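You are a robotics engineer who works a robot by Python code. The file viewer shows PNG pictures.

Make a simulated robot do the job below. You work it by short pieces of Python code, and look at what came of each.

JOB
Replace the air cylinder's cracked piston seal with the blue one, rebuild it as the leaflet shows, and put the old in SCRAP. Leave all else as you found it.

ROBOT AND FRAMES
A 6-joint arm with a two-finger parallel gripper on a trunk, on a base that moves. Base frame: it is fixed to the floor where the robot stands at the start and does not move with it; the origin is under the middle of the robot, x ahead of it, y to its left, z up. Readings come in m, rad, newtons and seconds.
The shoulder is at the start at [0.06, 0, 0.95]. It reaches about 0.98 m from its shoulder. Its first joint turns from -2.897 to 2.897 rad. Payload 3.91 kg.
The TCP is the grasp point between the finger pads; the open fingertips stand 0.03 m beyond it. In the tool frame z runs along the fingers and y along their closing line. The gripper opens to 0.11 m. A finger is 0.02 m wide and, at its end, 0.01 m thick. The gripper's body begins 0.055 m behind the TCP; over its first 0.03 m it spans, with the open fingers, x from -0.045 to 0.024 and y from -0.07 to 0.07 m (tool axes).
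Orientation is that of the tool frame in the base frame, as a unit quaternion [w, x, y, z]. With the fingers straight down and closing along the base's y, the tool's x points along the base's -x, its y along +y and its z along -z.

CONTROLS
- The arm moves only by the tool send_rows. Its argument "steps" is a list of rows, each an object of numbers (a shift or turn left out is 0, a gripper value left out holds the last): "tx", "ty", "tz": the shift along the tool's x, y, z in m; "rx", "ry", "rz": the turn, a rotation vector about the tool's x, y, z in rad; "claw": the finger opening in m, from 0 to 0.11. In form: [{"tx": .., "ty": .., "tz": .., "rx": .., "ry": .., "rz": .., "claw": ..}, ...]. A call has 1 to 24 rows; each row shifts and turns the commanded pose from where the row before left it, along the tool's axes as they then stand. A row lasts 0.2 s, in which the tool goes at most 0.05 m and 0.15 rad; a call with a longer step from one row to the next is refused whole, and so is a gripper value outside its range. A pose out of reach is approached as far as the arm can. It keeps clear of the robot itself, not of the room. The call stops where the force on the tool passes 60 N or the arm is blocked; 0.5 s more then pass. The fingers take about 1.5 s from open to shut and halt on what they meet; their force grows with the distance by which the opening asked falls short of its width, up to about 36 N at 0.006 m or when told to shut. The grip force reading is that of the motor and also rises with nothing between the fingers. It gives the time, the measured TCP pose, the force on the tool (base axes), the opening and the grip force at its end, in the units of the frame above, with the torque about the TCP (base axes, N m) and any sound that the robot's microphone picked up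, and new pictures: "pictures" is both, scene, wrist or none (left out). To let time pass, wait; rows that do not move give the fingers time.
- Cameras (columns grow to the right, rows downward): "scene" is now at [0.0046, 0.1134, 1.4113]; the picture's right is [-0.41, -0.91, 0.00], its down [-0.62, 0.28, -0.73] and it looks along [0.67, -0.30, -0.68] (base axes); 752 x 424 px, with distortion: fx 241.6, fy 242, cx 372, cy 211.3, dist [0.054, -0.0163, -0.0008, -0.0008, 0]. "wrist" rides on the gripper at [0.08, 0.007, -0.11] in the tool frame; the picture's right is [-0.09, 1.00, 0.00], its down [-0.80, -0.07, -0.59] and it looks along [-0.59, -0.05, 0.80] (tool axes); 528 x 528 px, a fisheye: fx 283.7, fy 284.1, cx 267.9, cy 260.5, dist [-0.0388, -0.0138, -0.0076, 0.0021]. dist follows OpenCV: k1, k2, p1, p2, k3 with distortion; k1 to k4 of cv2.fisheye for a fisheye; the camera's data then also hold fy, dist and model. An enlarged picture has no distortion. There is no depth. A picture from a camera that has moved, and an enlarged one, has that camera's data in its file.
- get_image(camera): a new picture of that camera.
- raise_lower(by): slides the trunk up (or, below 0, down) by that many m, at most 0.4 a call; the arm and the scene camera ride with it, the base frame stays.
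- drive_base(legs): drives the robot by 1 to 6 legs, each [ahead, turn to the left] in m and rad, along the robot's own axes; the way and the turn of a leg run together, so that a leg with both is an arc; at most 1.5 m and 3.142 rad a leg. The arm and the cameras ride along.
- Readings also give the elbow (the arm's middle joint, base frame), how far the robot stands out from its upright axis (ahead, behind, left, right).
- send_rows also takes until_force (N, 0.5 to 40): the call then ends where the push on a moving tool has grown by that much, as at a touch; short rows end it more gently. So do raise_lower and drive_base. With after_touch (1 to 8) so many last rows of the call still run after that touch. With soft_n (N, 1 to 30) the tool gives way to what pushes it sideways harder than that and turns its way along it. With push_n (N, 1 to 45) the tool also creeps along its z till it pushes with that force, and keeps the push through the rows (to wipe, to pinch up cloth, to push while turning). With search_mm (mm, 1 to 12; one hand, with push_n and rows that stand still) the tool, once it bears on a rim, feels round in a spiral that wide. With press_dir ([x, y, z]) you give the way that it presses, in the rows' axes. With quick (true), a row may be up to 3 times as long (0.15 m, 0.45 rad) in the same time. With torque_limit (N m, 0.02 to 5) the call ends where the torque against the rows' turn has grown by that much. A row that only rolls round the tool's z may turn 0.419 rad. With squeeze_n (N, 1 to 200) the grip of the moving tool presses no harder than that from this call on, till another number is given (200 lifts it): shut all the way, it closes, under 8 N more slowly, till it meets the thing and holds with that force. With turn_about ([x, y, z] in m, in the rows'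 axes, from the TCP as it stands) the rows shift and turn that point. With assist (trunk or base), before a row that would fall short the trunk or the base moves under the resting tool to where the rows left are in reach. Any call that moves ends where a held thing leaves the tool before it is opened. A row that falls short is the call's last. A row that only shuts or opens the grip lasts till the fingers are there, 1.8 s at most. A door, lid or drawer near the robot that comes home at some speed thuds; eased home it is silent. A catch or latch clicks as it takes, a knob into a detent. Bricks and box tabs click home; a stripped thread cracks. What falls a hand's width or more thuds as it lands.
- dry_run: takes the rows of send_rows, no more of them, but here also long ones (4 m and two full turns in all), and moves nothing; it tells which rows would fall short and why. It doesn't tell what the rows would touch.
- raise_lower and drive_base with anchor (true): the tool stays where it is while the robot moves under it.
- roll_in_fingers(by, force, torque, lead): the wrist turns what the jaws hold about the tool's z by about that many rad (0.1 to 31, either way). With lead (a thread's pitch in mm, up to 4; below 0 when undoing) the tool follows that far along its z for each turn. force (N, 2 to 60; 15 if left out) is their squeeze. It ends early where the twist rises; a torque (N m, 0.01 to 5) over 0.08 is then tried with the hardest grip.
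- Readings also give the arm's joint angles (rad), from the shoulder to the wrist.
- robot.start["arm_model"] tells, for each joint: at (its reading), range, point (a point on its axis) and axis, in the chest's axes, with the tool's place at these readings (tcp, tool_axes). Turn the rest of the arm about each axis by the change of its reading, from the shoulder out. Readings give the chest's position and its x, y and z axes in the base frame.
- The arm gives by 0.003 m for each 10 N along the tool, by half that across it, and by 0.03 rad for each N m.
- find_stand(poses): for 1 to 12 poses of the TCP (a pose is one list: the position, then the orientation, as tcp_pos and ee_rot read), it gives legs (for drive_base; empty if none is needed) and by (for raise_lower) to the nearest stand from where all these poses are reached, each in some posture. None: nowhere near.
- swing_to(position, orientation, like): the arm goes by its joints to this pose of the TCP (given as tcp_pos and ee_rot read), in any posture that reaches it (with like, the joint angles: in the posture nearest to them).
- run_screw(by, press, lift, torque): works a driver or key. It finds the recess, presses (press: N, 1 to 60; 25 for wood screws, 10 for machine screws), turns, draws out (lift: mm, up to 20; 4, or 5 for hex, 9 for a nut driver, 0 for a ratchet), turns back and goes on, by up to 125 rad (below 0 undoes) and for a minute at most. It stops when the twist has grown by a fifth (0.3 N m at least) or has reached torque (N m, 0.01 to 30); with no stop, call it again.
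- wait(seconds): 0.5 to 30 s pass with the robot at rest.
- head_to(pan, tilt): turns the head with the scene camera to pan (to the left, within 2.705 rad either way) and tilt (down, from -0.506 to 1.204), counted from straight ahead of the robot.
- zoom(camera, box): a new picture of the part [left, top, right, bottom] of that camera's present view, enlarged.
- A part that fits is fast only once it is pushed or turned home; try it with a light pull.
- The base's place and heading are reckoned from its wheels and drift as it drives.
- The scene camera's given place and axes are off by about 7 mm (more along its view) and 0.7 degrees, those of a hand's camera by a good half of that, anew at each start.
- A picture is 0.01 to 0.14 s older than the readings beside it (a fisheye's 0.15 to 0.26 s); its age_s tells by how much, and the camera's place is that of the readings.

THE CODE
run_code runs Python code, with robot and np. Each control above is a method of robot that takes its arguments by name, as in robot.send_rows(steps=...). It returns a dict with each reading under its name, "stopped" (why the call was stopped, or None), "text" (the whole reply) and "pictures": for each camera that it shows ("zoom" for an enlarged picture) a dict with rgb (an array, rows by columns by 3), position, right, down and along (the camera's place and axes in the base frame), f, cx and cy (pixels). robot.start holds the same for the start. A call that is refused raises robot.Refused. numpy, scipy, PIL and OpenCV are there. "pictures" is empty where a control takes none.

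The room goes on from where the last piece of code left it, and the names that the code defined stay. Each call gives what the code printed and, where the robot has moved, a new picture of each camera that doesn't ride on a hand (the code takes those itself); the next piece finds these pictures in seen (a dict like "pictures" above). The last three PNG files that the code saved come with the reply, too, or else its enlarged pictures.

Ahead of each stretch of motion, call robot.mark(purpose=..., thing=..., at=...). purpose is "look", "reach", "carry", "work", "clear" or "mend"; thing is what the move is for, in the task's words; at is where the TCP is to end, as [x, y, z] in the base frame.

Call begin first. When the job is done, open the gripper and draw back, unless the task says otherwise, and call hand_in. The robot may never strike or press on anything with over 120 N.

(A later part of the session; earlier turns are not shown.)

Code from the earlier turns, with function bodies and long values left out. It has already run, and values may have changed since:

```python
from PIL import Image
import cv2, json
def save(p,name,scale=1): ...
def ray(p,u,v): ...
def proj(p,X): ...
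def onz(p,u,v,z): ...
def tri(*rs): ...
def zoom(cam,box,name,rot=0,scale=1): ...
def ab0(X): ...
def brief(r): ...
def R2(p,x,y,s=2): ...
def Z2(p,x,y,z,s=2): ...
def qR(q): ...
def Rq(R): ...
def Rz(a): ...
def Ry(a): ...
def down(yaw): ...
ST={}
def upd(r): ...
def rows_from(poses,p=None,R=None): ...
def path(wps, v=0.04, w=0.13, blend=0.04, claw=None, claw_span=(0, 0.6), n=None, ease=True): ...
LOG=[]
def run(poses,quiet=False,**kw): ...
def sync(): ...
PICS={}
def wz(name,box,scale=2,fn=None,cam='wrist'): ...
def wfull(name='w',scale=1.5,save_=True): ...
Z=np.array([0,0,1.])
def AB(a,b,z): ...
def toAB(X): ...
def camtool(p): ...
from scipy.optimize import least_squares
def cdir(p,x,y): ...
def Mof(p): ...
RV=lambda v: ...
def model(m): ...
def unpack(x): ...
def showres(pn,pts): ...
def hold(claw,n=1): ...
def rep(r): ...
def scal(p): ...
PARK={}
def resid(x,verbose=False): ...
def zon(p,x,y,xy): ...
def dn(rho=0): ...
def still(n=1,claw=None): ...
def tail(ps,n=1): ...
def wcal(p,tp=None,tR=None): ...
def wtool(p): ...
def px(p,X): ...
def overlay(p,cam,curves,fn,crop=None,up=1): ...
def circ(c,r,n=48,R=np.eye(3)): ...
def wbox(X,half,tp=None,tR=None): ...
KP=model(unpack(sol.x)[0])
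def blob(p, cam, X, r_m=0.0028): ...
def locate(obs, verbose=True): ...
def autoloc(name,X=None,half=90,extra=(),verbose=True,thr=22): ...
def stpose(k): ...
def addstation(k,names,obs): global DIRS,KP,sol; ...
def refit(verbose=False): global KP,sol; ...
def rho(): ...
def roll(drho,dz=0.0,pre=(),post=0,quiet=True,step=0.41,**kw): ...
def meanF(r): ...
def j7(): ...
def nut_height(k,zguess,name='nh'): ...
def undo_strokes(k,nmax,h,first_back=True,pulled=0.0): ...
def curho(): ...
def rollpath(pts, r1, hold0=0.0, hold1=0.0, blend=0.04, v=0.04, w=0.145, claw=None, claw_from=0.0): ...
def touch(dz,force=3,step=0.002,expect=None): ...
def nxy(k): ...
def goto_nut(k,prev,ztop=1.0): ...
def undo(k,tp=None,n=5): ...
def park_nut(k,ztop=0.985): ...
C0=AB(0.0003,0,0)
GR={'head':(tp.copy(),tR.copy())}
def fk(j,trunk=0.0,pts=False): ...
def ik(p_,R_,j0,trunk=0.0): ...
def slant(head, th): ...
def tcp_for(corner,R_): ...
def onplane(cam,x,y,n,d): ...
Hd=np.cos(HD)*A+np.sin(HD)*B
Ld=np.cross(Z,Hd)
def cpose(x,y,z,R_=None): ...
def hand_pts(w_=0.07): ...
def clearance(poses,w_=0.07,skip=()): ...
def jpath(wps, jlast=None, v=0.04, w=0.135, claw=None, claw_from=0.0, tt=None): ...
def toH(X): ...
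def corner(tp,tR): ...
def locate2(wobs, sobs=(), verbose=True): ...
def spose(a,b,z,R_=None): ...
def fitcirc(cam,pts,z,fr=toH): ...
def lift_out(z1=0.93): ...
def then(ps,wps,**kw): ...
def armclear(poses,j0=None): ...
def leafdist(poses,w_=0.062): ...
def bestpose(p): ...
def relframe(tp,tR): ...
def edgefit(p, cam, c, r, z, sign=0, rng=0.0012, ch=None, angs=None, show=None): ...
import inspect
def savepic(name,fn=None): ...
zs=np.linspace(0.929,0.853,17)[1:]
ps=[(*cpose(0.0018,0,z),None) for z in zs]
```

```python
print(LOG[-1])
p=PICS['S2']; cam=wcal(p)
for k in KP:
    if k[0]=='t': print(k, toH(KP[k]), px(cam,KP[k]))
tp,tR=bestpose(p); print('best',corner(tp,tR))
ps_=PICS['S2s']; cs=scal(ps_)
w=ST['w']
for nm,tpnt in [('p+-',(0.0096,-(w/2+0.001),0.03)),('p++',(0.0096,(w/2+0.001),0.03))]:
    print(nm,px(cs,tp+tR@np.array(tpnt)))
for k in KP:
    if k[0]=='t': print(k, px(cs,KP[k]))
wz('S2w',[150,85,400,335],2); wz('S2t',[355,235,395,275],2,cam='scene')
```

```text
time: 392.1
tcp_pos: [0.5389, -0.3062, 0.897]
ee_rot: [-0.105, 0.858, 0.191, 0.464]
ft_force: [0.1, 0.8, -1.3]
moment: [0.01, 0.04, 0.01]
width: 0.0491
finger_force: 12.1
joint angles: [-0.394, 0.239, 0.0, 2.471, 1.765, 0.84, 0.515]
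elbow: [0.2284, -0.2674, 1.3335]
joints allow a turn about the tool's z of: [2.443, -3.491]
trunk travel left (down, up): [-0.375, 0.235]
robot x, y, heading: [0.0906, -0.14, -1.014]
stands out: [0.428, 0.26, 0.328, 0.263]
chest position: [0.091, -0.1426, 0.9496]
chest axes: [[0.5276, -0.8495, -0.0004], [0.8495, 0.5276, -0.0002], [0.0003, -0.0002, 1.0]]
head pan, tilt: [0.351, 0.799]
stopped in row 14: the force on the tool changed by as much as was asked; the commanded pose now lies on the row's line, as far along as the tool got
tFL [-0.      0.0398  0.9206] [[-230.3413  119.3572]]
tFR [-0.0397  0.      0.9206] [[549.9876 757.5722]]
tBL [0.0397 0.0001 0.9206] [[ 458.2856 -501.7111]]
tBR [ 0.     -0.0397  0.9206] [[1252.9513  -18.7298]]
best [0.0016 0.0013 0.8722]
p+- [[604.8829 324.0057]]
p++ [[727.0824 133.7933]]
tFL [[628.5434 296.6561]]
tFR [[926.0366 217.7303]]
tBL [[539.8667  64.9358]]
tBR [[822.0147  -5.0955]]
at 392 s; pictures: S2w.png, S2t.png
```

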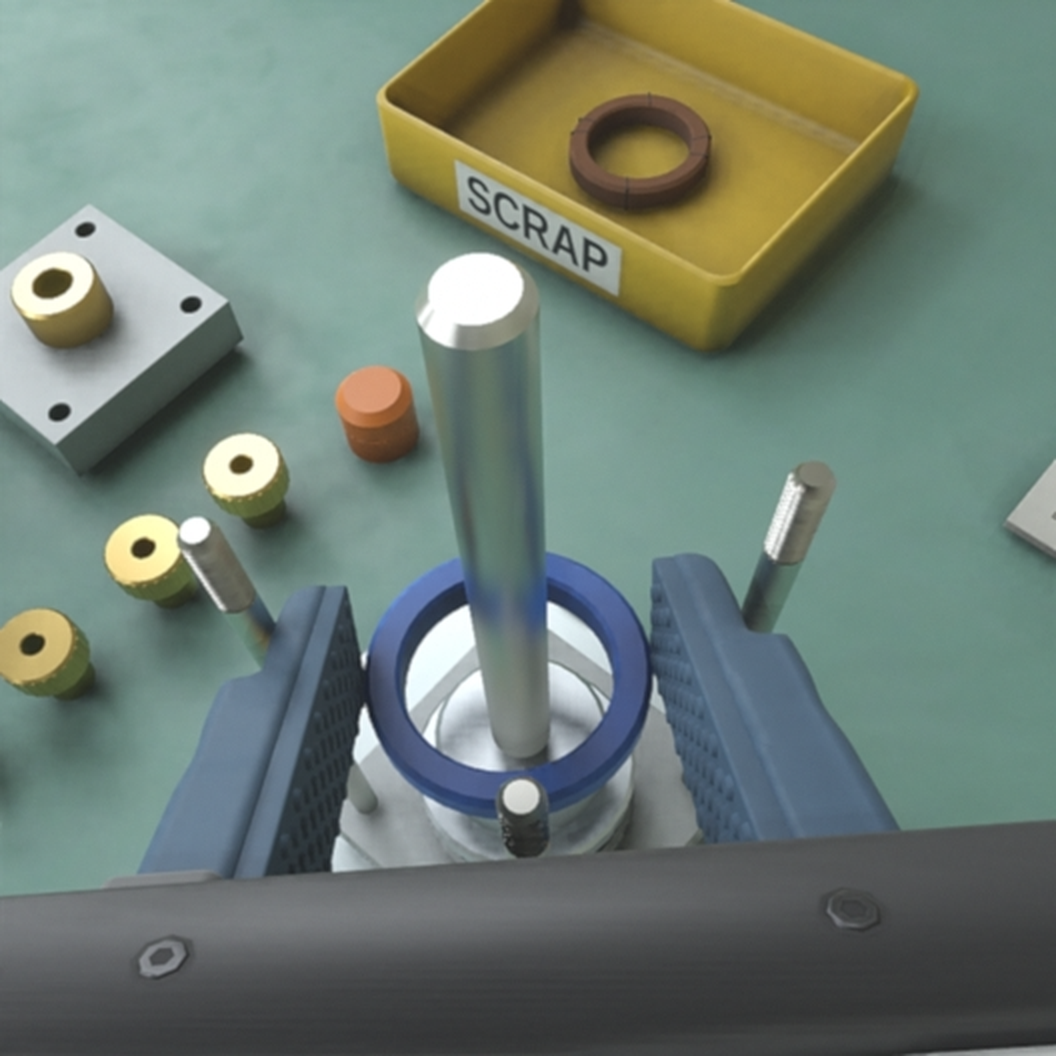

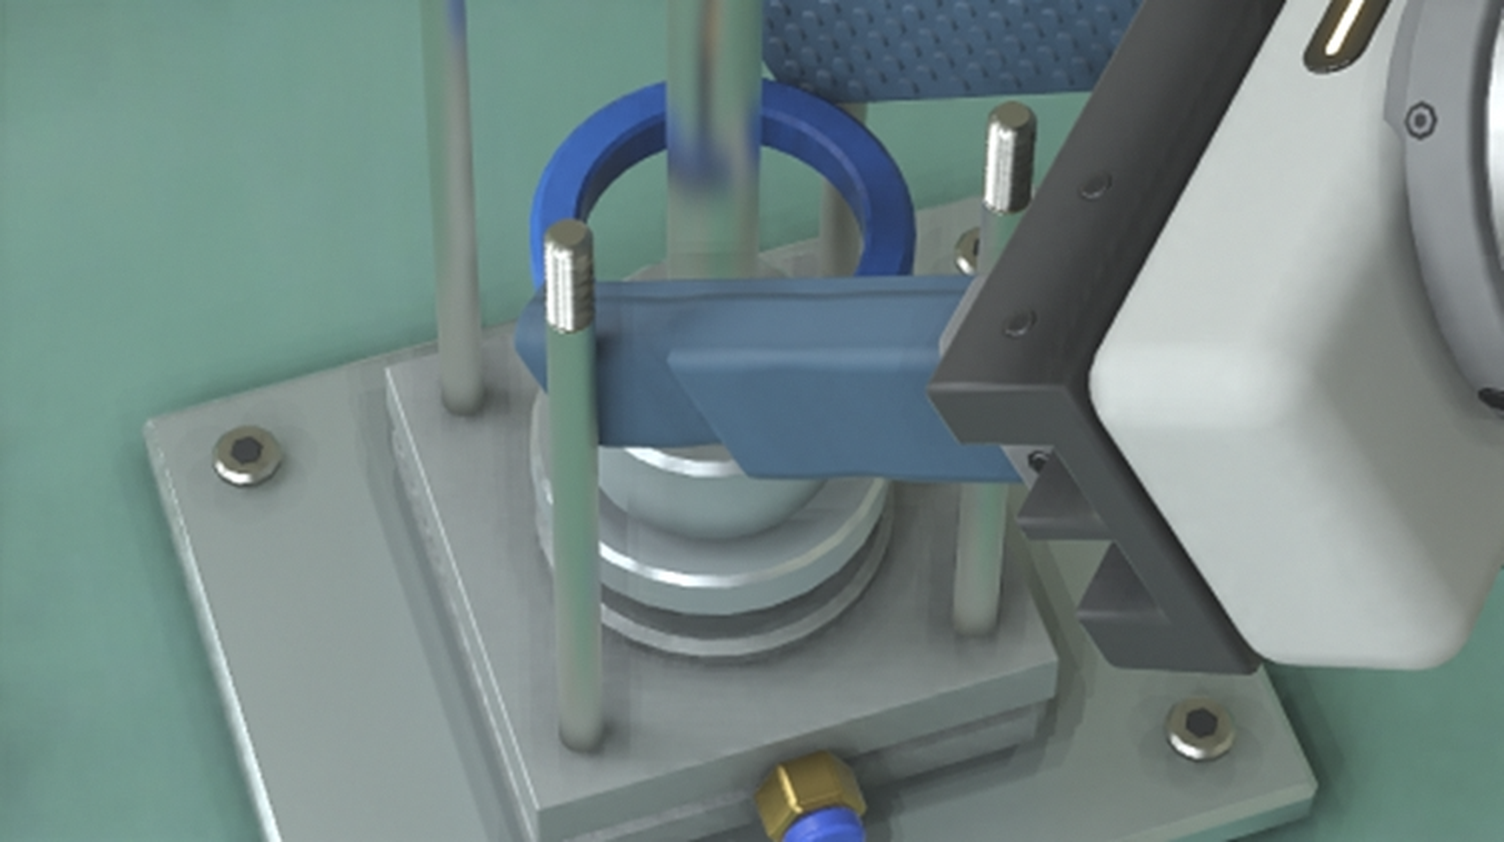

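```python
p=PICS['S2w']
tp,tR=locate2([(p,KP['tFL'],196,531),(p,KP['tBR'],815,474),(p,KP['tFR'],521,796)],[(PICS['S2t'],(0.0096,-(ST['w']/2+0.001),0.03),514,345)])
p2=PICS['S2']; cam=wcal(p2,tp,tR)
zc=corner(tp,tR)[2]
print('corner',corner(tp,tR))
# seal top face inner/outer edges
outer=[(176,440),(200,340),(280,225),(380,160),(620,145),(740,205),(820,310),(840,410),(810,545),(720,670),(620,715),(450,730),(310,680),(210,565)]
inner=[(240,440),(260,335),(330,245),(400,208),(610,205),(700,255),(765,350),(773,420),(740,535),(660,625),(560,660),(450,662),(340,615),(265,525)]
for z in (zc+0.005,zc+0.006,zc+0.007):
    print(round(z,4),fitcirc(cam,outer,z),fitcirc(cam,inner,z))
hub=[(347,600),(360,510),(400,445),(440,420),(612,403),(670,428),(712,475),(735,530)]
print('hub',fitcirc(cam,hub,0.8463))
print('rodbase',fitcirc(cam,[(472,585),(490,615),(540,633),(590,612),(608,575)],0.8463))
```

```text
corner [0.001  0.0023 0.8698] true-cmd mm (fwd,left,z) [-0.7   2.17 16.85] rot [0.7 4.9 3.9] | from reading [-1.   0.6 -2.4  0.7  1.   2.6] res [ -2.   -2.1   7.4  -2.8   2.6   2.3   7.8 -19.3]
corner [0.001  0.0023 0.8698]
0.8748 (array([-0.0001,  0.0022,  0.024 ]), np.float64(0.00047117808643154166)) (array([0.0001, 0.0024, 0.0193]), np.float64(0.00040310251561959803))
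0.8758 (array([-0.0006,  0.0022,  0.0238]), np.float64(0.00046783838306306905)) (array([-0.0005,  0.0024,  0.0191]), np.float64(0.0004002453183345987))
0.8768 (array([-0.0011,  0.0022,  0.0237]), np.float64(0.0004644986797003002)) (array([-0.001 ,  0.0024,  0.019 ]), np.float64(0.00039738813383211405))
hub (array([0.0002, 0.001 , 0.0166]), np.float64(0.00027100584492794136))
rodbase (array([-0.    ,  0.0012,  0.0058]), np.float64(1.1492524697883331e-05))
at 392 s; pictures: none, as the robot has not moved
```

```python
p=PICS['S2w']
for sob in ([],[(PICS['S2t'],(0.0096,-(ST['w']/2+0.001),0.03),545,283)]):
    tp,tR=locate2([(p,KP['tFL'],196,531),(p,KP['tBR'],815,474),(p,KP['tFR'],521,796)],sob)
    p2=PICS['S2']; cam=wcal(p2,tp,tR)
    zc=corner(tp,tR)[2]
    for z in (zc+0.005,zc+0.006):
        print(round(z,4),fitcirc(cam,outer,z),fitcirc(cam,inner,z))
    print('hub',fitcirc(cam,hub,0.8463))
    print('rodbase',fitcirc(cam,[(472,585),(490,615),(540,633),(590,612),(608,575)],0.8463))
    print('rodtop',toH(Z2(wcal(p,tp,tR),477,289,0.953)))
cs=scal(PICS['S2s']); print('rod top scene',toH(Z2(cs,728,28,0.953)))
```

```text
corner [0.     0.0018 0.8717] true-cmd mm (fwd,left,z) [-1.68  1.72 18.75] rot [-0.1  3.8  1.6] | from reading [-1.7 -0.3 -0.5 -0.1 -0.2  0.3] res [-0.2  0.3 -0.  -0.1  0.1  0.2]
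0.8767 (array([-0.0011,  0.0017,  0.024 ]), np.float64(0.0004667193266540484)) (array([-0.0009,  0.0019,  0.0193]), np.float64(0.00039997341034806247))
0.8777 (array([-0.0016,  0.0017,  0.0239]), np.float64(0.00046341007564619854)) (array([-0.0014,  0.0019,  0.0191]), np.float64(0.00039713741818106496))
hub (array([0.    , 0.0005, 0.0168]), np.float64(0.00027179764397334064))
rodbase (array([-0.0002,  0.0007,  0.0059]), np.float64(1.0746292116345715e-05))
rodtop [0.0001 0.0002 0.953 ]
corner [-0.      0.0018  0.8718] true-cmd mm (fwd,left,z) [-1.76  1.69 18.87] rot [-0.2  3.8  1.5] | from reading [-1.7 -0.3 -0.4 -0.2 -0.1  0.2] res [-0.   0.3 -0.5 -0.  -0.   0.  -0.8  0.7]
0.8768 (array([-0.0012,  0.0017,  0.024 ]), np.float64(0.000466109439234752)) (array([-0.001 ,  0.0019,  0.0193]), np.float64(0.00039944006077356764))
0.8778 (array([-0.0017,  0.0016,  0.0239]), np.float64(0.00046280467611191714)) (array([-0.0015,  0.0018,  0.0191]), np.float64(0.00039660799040413044))
hub (array([0.    , 0.0004, 0.0168]), np.float64(0.00027187975523940144))
rodbase (array([-0.0002,  0.0006,  0.0059]), np.float64(1.0722694260696143e-05))
rodtop [0.0002 0.0002 0.953 ]
rod top scene [-0.      0.0009  0.953 ]
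at 392 s; pictures: none, as the robot has not moved
```

```python
ST['cp']=cpose(0.0018,0,0.872)[0]
ps=[(*cpose(0.0024,-0.0006,0.8712),None)]+[(*cpose(0.0024,-0.0006,z),None) for z in np.linspace(0.8712,0.852,7)[1:]]
r=run(tail(ps,3),until_force=5)
print(corner(ST['p'],ST['R']))
wz('S3w',[150,85,400,335],2); wz('S3',[210,180,340,310],2); wz('S3t',[355,235,395,275],2,cam='scene')
cam=wcal(PICS['S3w'])
for k in ['tFL','tBR','tFR']: print(k,px(cam,KP[k]))
```

```text
t 394.3 | stop None | AB [-0.0124 -0.0134  0.8772] err mm [-1.1 -0.4  0.5] mrad [0. 2. 0.] | F [0.3, 0.0, -0.2] M [-0.02, 0.01, 0.03] | w 0.0491 ff 12.4 | j [-0.396, 0.298, 0.0, 2.475, 1.82, 0.853, 0.431] ['mean force: [-0.01, 0.27, -0.04]']
[ 0.0012 -0.0005  0.8524]
tFL [[109.5834 437.6365]]
tBR [[842.0817 365.1928]]
tFR [[489.4035 741.323 ]]
at 394 s; pictures: scene, S3w.png, S3.png, S3t.png
```

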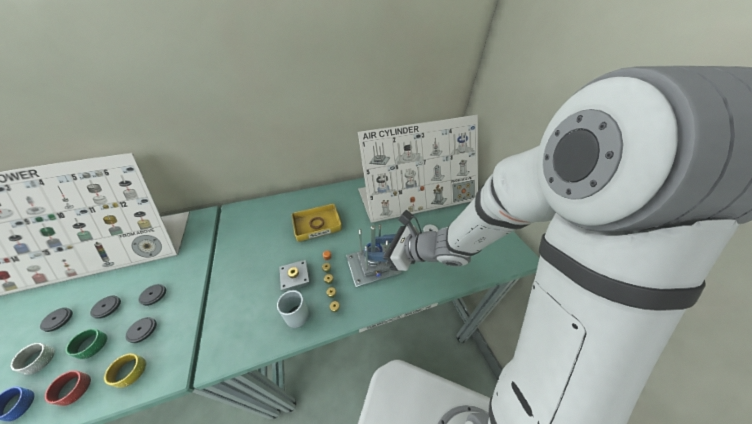

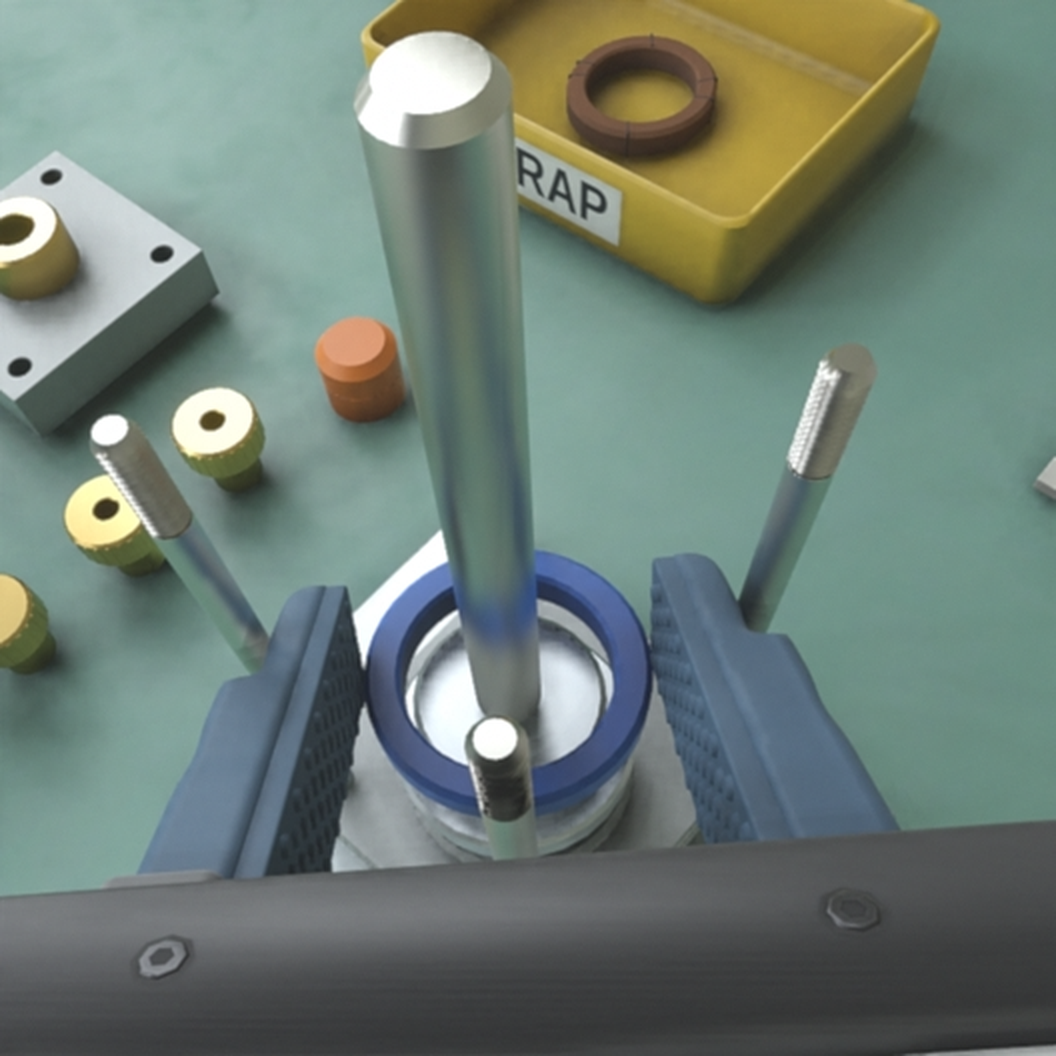

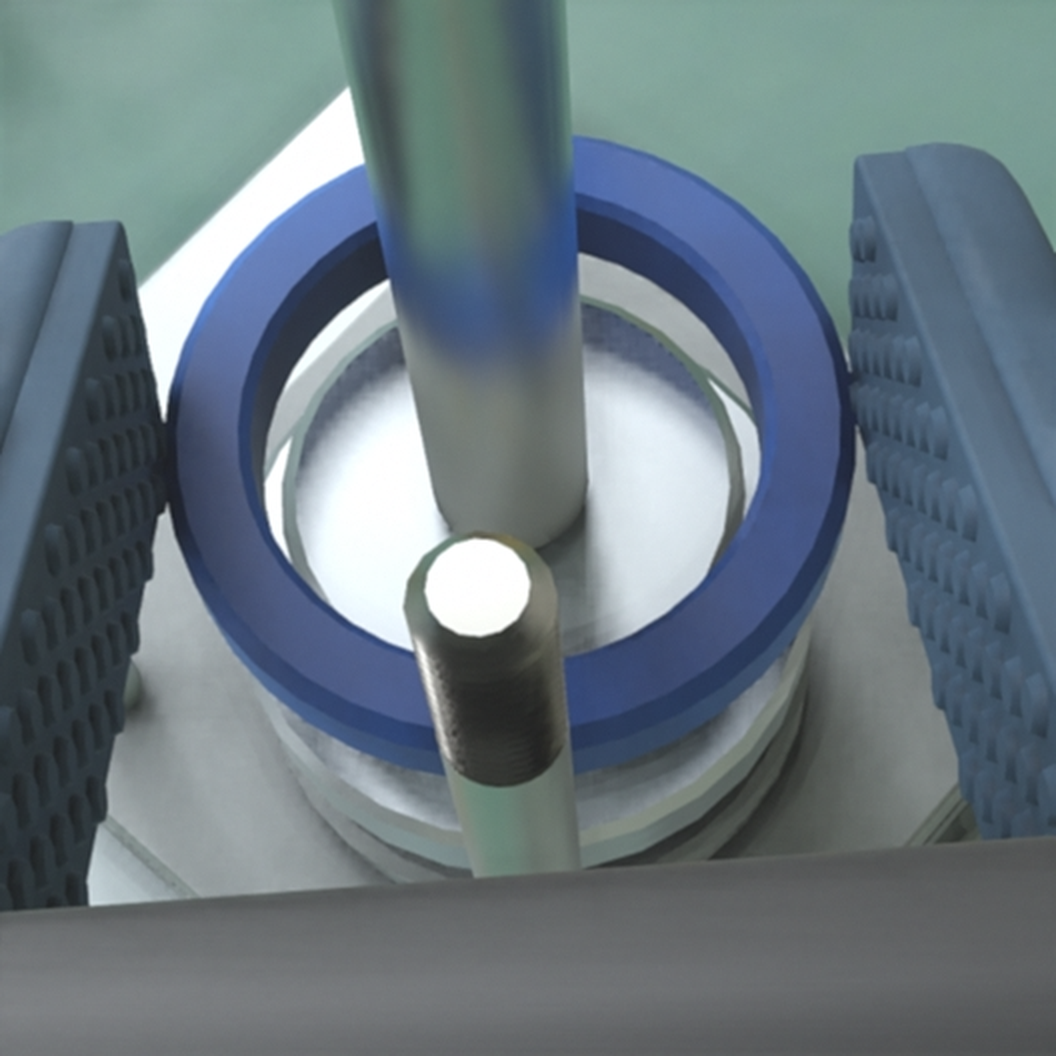

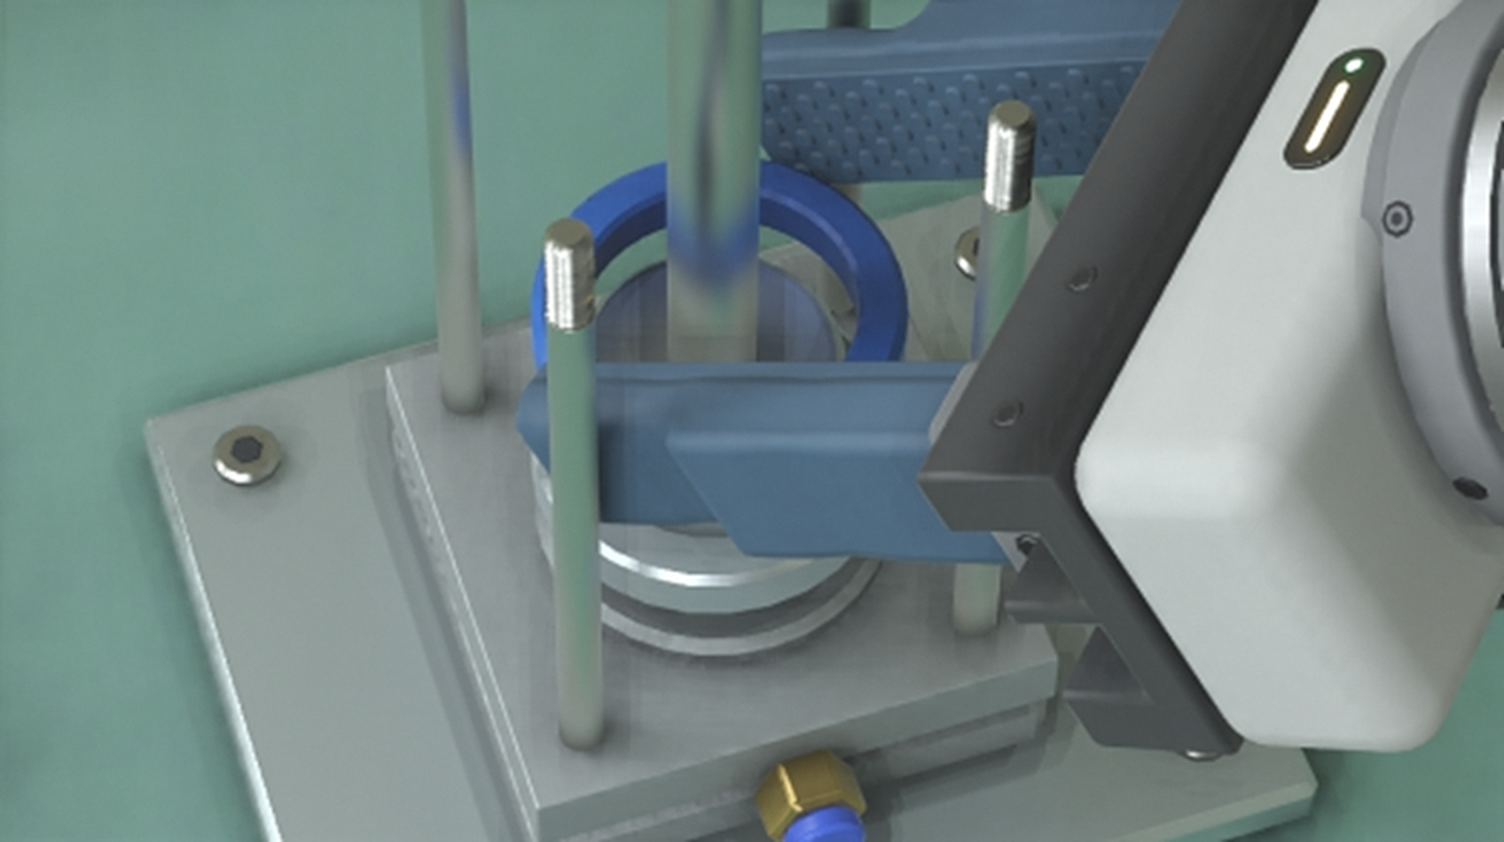

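```python
p=PICS['S3w']
tp,tR=locate2([(p,KP['tFL'],110,431),(p,KP['tBR'],851,360),(p,KP['tFR'],495,738)],[(PICS['S3t'],(0.0096,-(ST['w']/2+0.001),0.03),546,364)])
p2=PICS['S3']; cam=wcal(p2,tp,tR); zc=corner(tp,tR)[2]
for z in (zc+0.005,zc+0.006):
    print(round(z,4),fitcirc(cam,outer,z),fitcirc(cam,inner,z))
hub=[(297,500),(305,435),(340,372),(395,330),(590,305),(650,335),(705,390),(730,470),(722,540),(310,565)]
print('hub',fitcirc(cam,hub,0.8463))
print('rodtop',toH(Z2(wcal(p,tp,tR),430,74,0.953)))
c,rr,e,W=edgefit(p2,cam,C0+Ld*0.0004,0.0168,0.8463,rng=0.0006); print(toH(c),rr,e)
```

```text
corner [0.0013 0.     0.8516] true-cmd mm (fwd,left,z) [-1.09  0.59 -0.4 ] rot [-1.1  1.9  1.2] | from reading [-0.8  0.2 -1.3 -0.8 -0.   0.5] res [ 0.5  0.4 -0.6 -0.6 -0.2  0.  -1.  -0.1]
0.8566 (array([ 0.0001, -0.0001,  0.024 ]), np.float64(0.00046057117123309704)) (array([0.0003, 0.0001, 0.0193]), np.float64(0.00039578463696388413))
0.8576 (array([-0.0004, -0.0001,  0.0239]), np.float64(0.00045730350664833705)) (array([-0.0002,  0.0001,  0.0191]), np.float64(0.0003929766398254493))
hub (array([-0.0003,  0.0002,  0.0166]), np.float64(0.00019809934304254595))
rodtop [0.0001 0.0003 0.953 ]
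[0.0003 0.0003 0.8463] 0.016686336596005623 0.00021131519655224855
at 394 s; pictures: none, as the robot has not moved
```

```python
zs=np.linspace(0.852,0.8315,9)[1:]
ps=[(*cpose(0.0024,-0.0005,z),None) for z in zs]
r=run(tail(ps,3),until_force=5)
print(corner(ST['p'],ST['R']))
wz('S4w',[150,85,400,335],2); wz('S4',[210,180,340,310],2); wz('S4t',[355,235,395,275],2,cam='scene')
cam=wcal(PICS['S4w'])
for k in ['tFL','tBR','tFR']: print(k,px(cam,KP[k]))
```

```text
t 396.1 | stop stopped in row 6: the force on the tool changed by as much as was asked; the commanded pose now lies on the row's line, as far along as the tool got | AB [-0.0118 -0.0111  0.8656] err mm [0.3 1.5 9.4] mrad [2. 4. 2.] | F [-0.4, 0.0, -0.9] M [-0.03, 0.06, 0.0] | w 0.0491 ff 12.7 | j [-0.396, 0.333, 0.0, 2.478, 1.852, 0.862, 0.384] ["stopped in row 6: the force on the tool changed by as much as was asked; the commanded pose now lies on the row's line, as far along as the tool got"]
[0.0032 0.0008 0.8408]
tFL [[ 64.4396 371.4743]]
tBR [[895.1999 285.4281]]
tFR [[493.9986 709.1169]]
at 396 s; pictures: scene, S4w.png, S4.png, S4t.png
```

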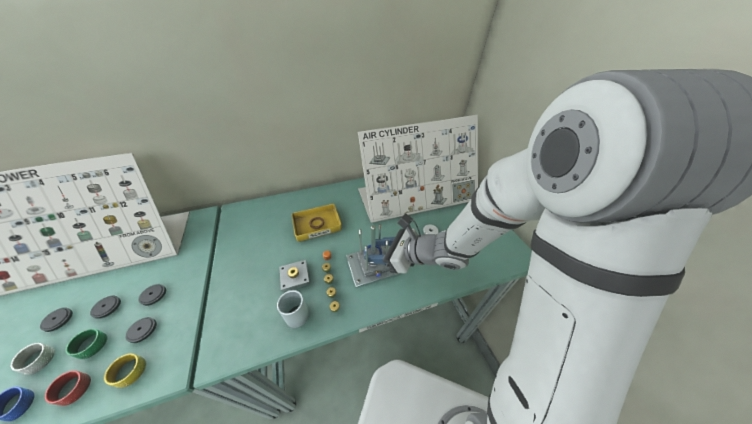

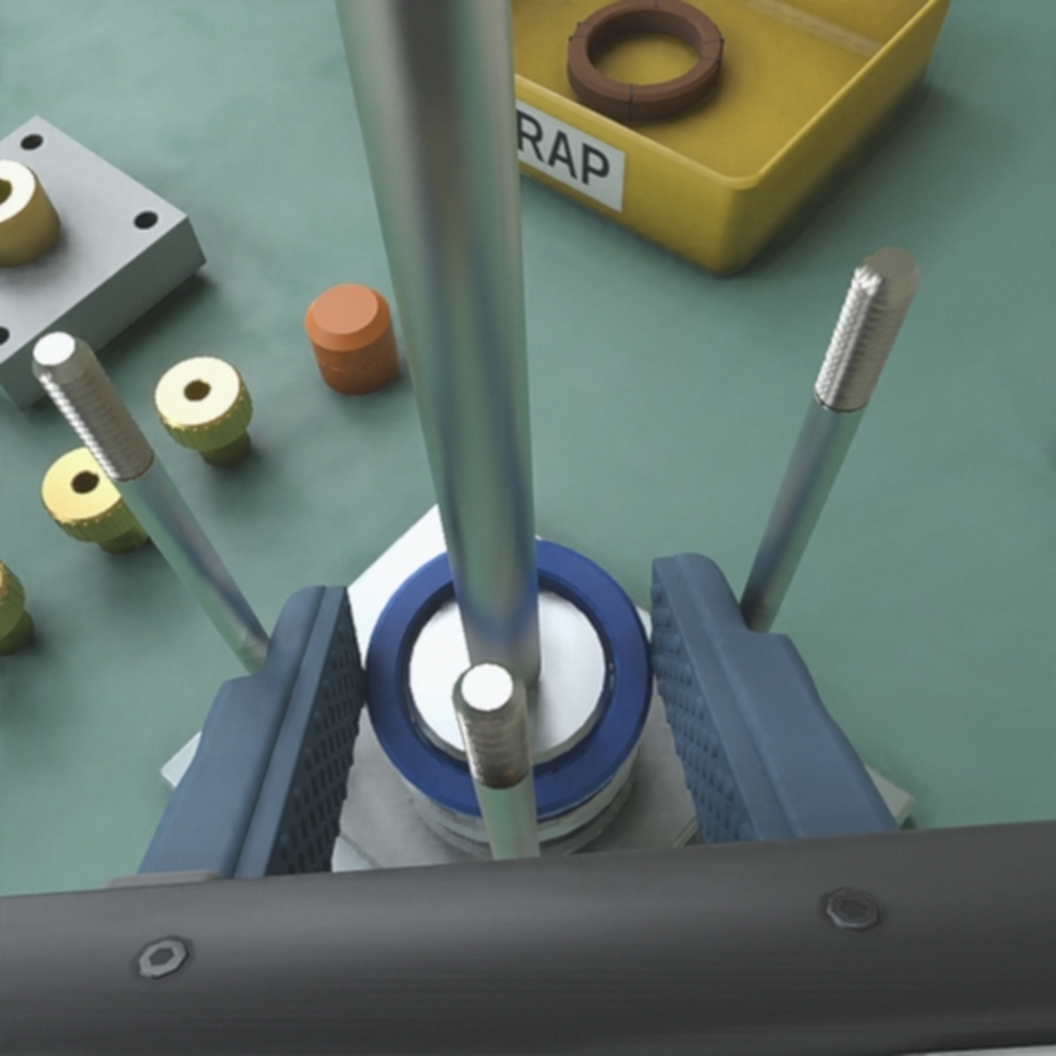

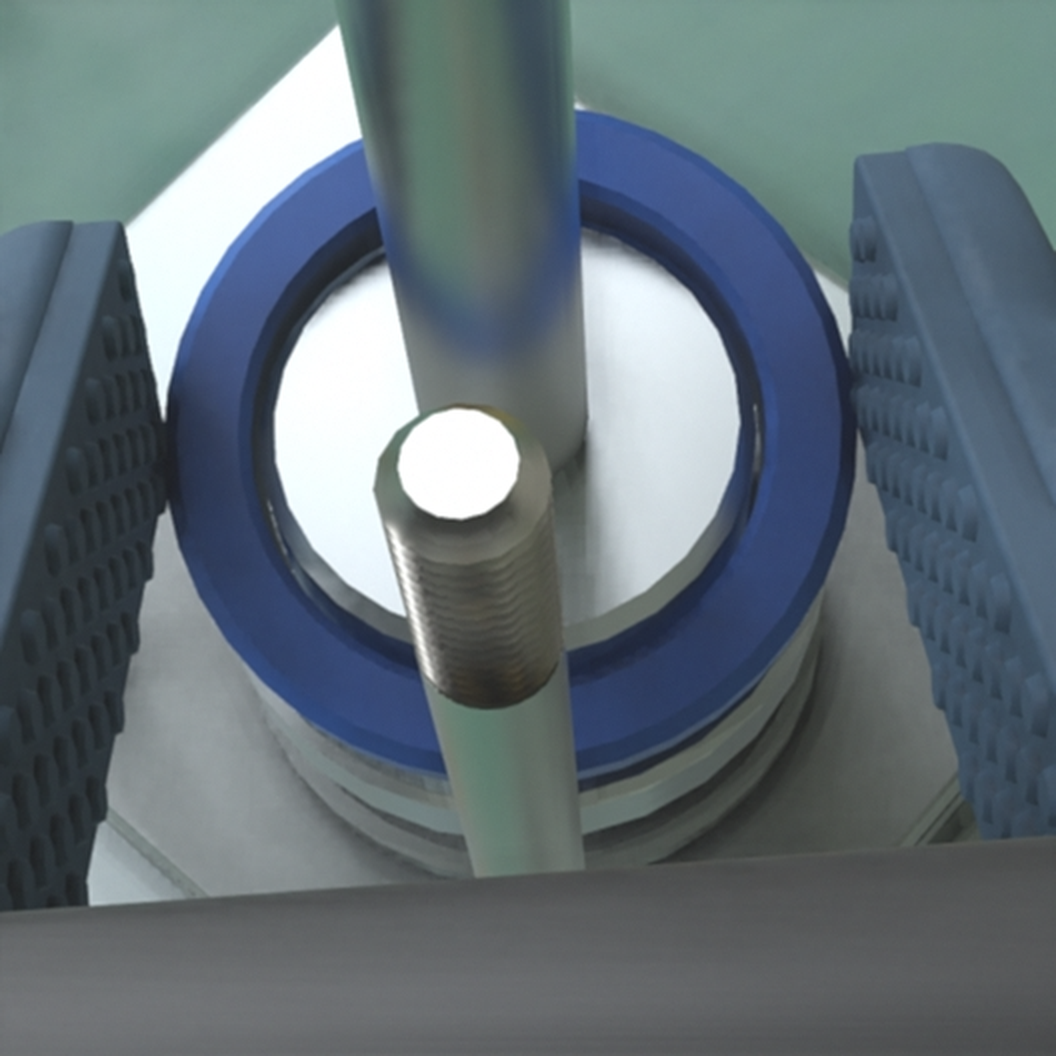

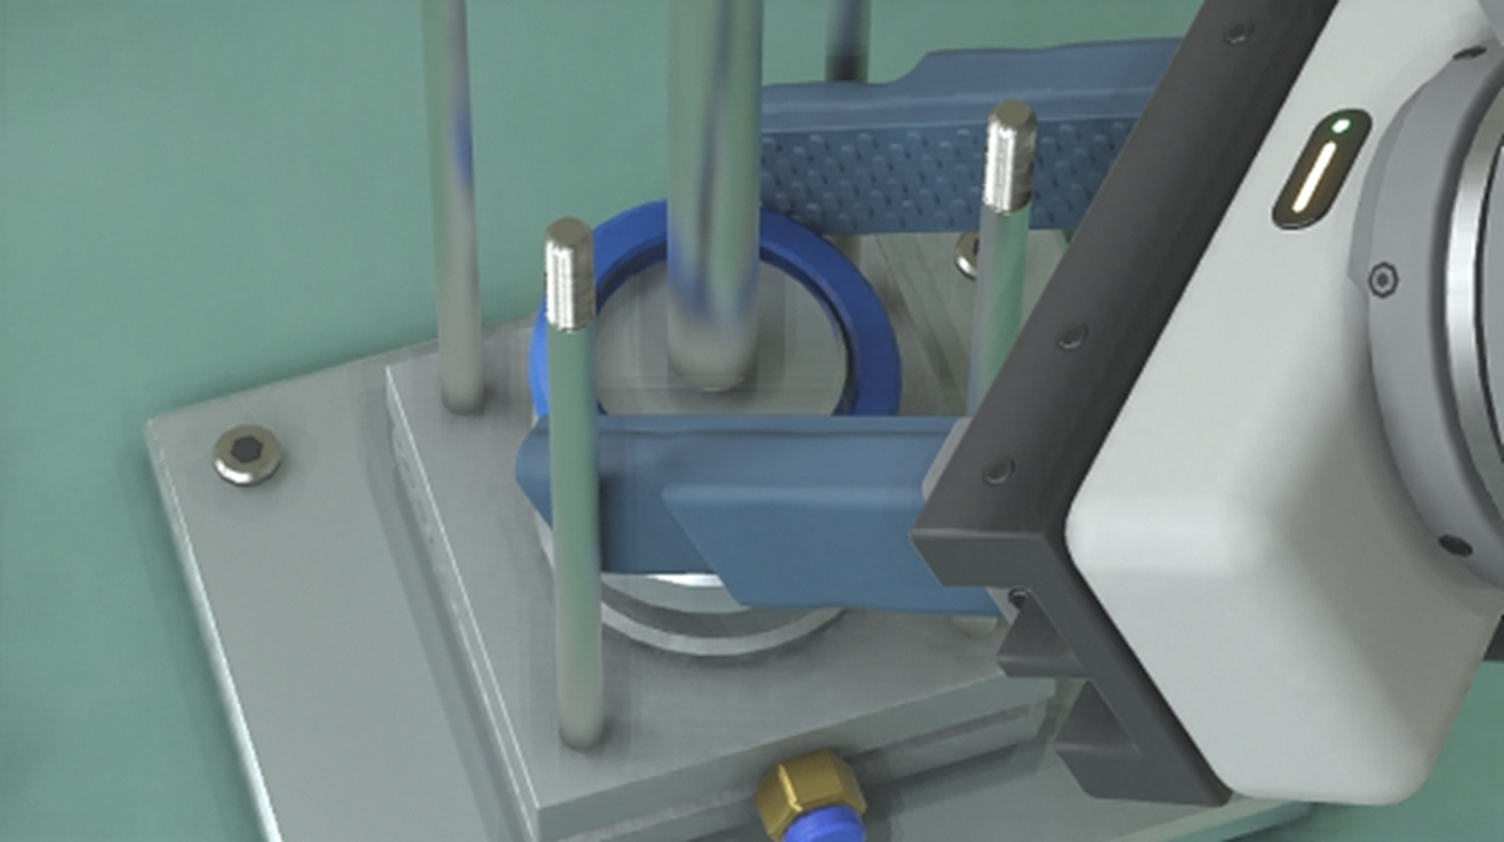

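```python
p=PICS['S4w']
tp,tR=locate2([(p,KP['tFL'],54,349),(p,KP['tBR'],893,267),(p,KP['tFR'],487,686)],[(PICS['S4t'],(0.0096,-(ST['w']/2+0.001),0.03),545,417)])
tp4,tR4=tp,tR
im=cv2.resize(np.asarray(PICS['S4']['rgb']),None,fx=2,fy=2,interpolation=cv2.INTER_CUBIC).astype(np.float32)
b=np.clip((im/255)**0.6*255*1.2,0,255).astype(np.uint8)[80:860,130:900]
Image.fromarray(cv2.resize(b,None,fx=1.5,fy=1.5,interpolation=cv2.INTER_CUBIC)).save('S4b.png')
im=cv2.resize(np.asarray(PICS['S3']['rgb']),None,fx=2,fy=2,interpolation=cv2.INTER_CUBIC).astype(np.float32)
b=np.clip((im/255)**0.6*255*1.2,0,255).astype(np.uint8)[80:860,130:900]
Image.fromarray(cv2.resize(b,None,fx=1.5,fy=1.5,interpolation=cv2.INTER_CUBIC)).save('S3b.png')
```

```text
corner [0.0018 0.0002 0.8396] true-cmd mm (fwd,left,z) [-0.53  0.67  8.18] rot [-1.2  2.5  2.4] | from reading [-1.4 -0.4 -1.3 -1.6 -0.4  1.1] res [ 0.9  0.6 -0.9 -1.4 -0.3  0.6 -1.7 -0.1]
at 396 s; pictures: S4b.png, S3b.png
```

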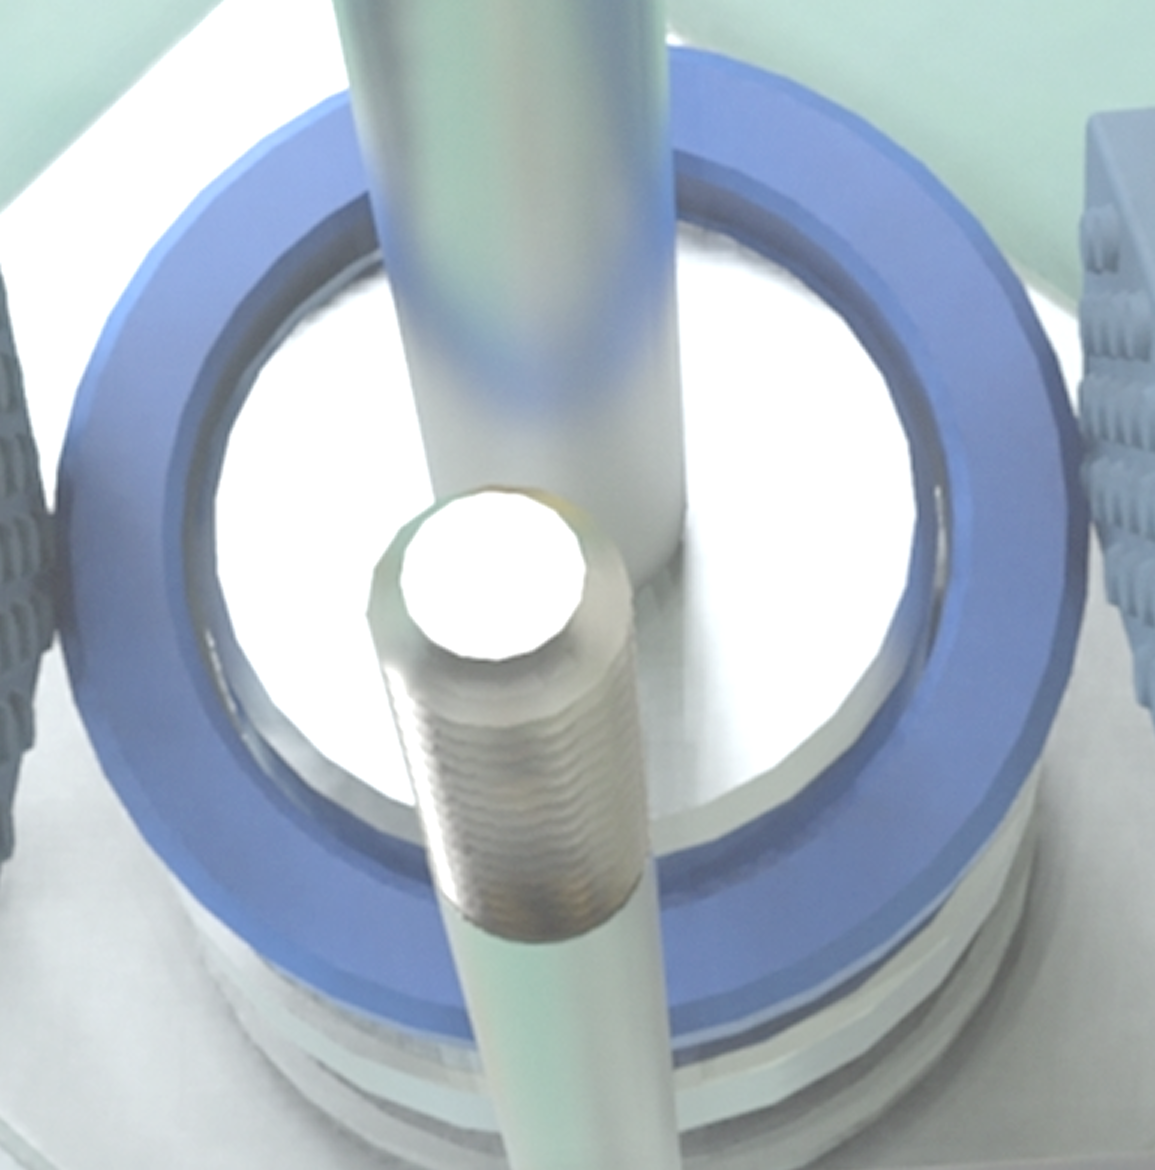

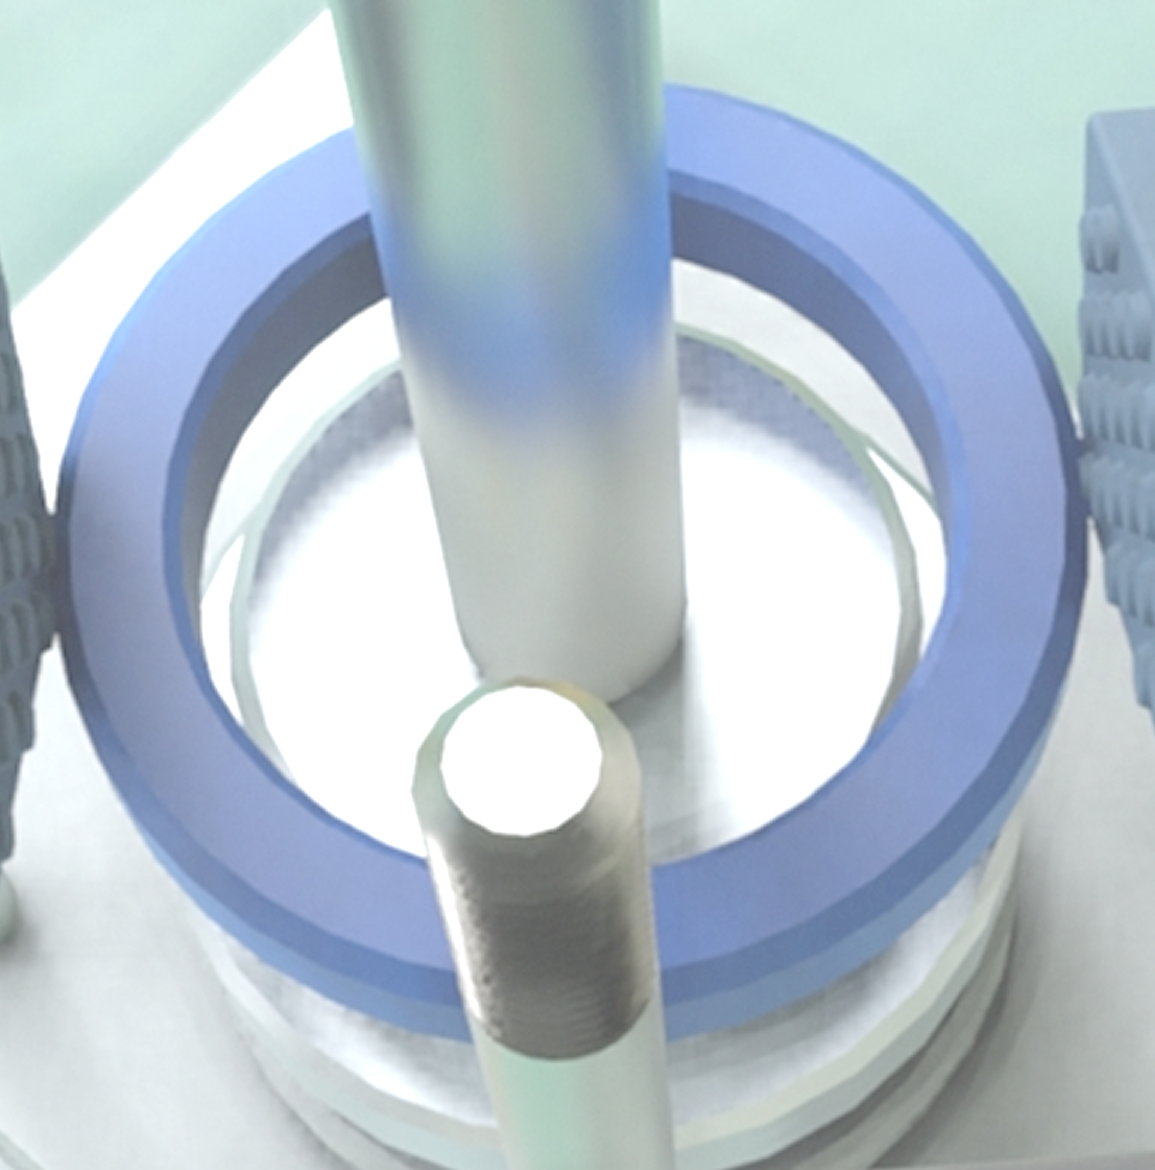

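```python
def cv_(pts): return [(x/1.5+130,y/1.5+80) for x,y in pts]
def ring3d(cam,sets,c0,radii=None):
    rays=[[R2(cam,x,y,cam['scale']) for x,y in pts] for pts in sets]
    def f(v):
        c=C0*[1,1,0]+Hd*v[0]+Ld*v[1]+Z*v[2]; Rn=RV(-Ld*v[3]+Hd*v[4]); n=Rn@Z; out=[]
        for rs,r_ in zip(rays,radii):
            for o,d in rs:
                X=o+d*((c-o)@n)/(d@n); out.append(np.linalg.norm(X-c)-r_)
        return np.array(out)
    s=least_squares(f,np.r_[c0,0,0],x_scale=[1e-3]*3+[0.03]*2,loss='soft_l1',f_scale=0.0002)
    return s.x[:3],np.degrees(s.x[3:]),np.std(s.fun)
o4=cv_([(78,520),(100,400),(150,295),(230,200),(345,112),(680,65),(800,100),(920,185),(1010,300),(1055,420),(1065,530),(1040,690),(960,840),(830,950),(680,1005),(460,1005),(340,965),(210,860),(120,720)])
i4=cv_([(165,540),(180,410),(230,300),(300,220),(365,175),(680,135),(780,172),(870,250),(940,360),(970,520),(945,680),(870,790),(770,865),(665,900),(430,895),(330,850),(230,740),(180,640)])
o3=cv_([(72,540),(85,440),(150,300),(240,205),(350,138),(670,95),(800,135),(930,225),(1020,345),(1065,500),(1040,670),(950,815),(830,910),(670,965),(450,968),(310,915),(180,810),(100,680)])
i3=cv_([(165,540),(185,430),(250,300),(365,212),(675,172),(790,215),(890,295),(955,410),(968,530),(935,660),(860,770),(760,840),(660,870),(425,865),(310,812),(215,715),(172,620)])
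cam4=wcal(PICS['S4'],tp4,tR4)
tp3,tR3=locate2([(PICS['S3w'],KP['tFL'],110,431),(PICS['S3w'],KP['tBR'],851,360),(PICS['S3w'],KP['tFR'],495,738)],[(PICS['S3t'],(0.0096,-(ST['w']/2+0.001),0.03),546,364)])
cam3=wcal(PICS['S3'],tp3,tR3)
print('S3',ring3d(cam3,[o3,i3],[0,0,0.857],[0.0238,0.0191]))
print('S4',ring3d(cam4,[o4,i4],[0,0,0.846],[0.0238,0.0191]))
h4=cv_([(215,540),(235,420),(300,325),(385,270),(685,225),(780,262),(870,345),(915,490),(900,620),(830,730),(740,795),(655,822),(410,803),(310,745),(240,655)])
print('hub',fitcirc(cam4,h4,0.8463),ring3d(cam4,[h4],[0,0,0.846],[0.0167]))
```

```text
corner [0.0013 0.     0.8516] true-cmd mm (fwd,left,z) [-1.09  0.49 20.1 ] rot [-1.1  1.9  1.2] | from reading [-0.8  0.2 -1.3 -0.8 -0.   0.5] res [ 0.5  0.4 -0.6 -0.6 -0.2  0.  -1.  -0.1]
S3 (array([-0.0003, -0.    ,  0.8572]), array([-0.1471,  1.2978]), np.float64(0.00021546684201892161))
S4 (array([-0.0004,  0.0001,  0.8452]), array([12.3207,  0.5955]), np.float64(0.0004157368413439762))
hub (array([-0.0005,  0.0001,  0.0166]), np.float64(0.0005281275463399904)) (array([-0.001 ,  0.0001,  0.8476]), array([-2.5203, -0.0841]), np.float64(0.00017580638627290104))
at 396 s; pictures: none, as the robot has not moved
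```

```python
robot.mark(purpose='work',thing='blue seal',at=list(cpose(0.0026,-0.0004,0.8325)[0]))
ST['cp']=cpose(0.0024,-0.0005,0.840)[0]
ps=[(*cpose(0.0028,-0.0005,z),None) for z in np.linspace(0.840,0.832,7)[1:]]
r=run(tail(ps,3),until_force=10)
print(corner(ST['p'],ST['R']))
wz('S5w',[150,85,400,335],2); wz('S5',[210,180,340,310],2); wz('S5t',[355,235,395,275],2,cam='scene')
```

```text
t 398.1 | stop None | AB [-0.0118 -0.0114  0.858 ] err mm [-0.2  1.   1.3] mrad [0. 2. 0.] | F [-1.5, -1.0, -0.4] M [-0.02, 0.05, 0.01] | w 0.0491 ff 12.7 | j [-0.401, 0.354, 0.0, 2.48, 1.874, 0.866, 0.354] ['mean force: [-0.84, -1.34, 0.13]']
[0.003  0.0005 0.8332]
at 398 s; pictures: scene, S5w.png, S5.png, S5t.png
```

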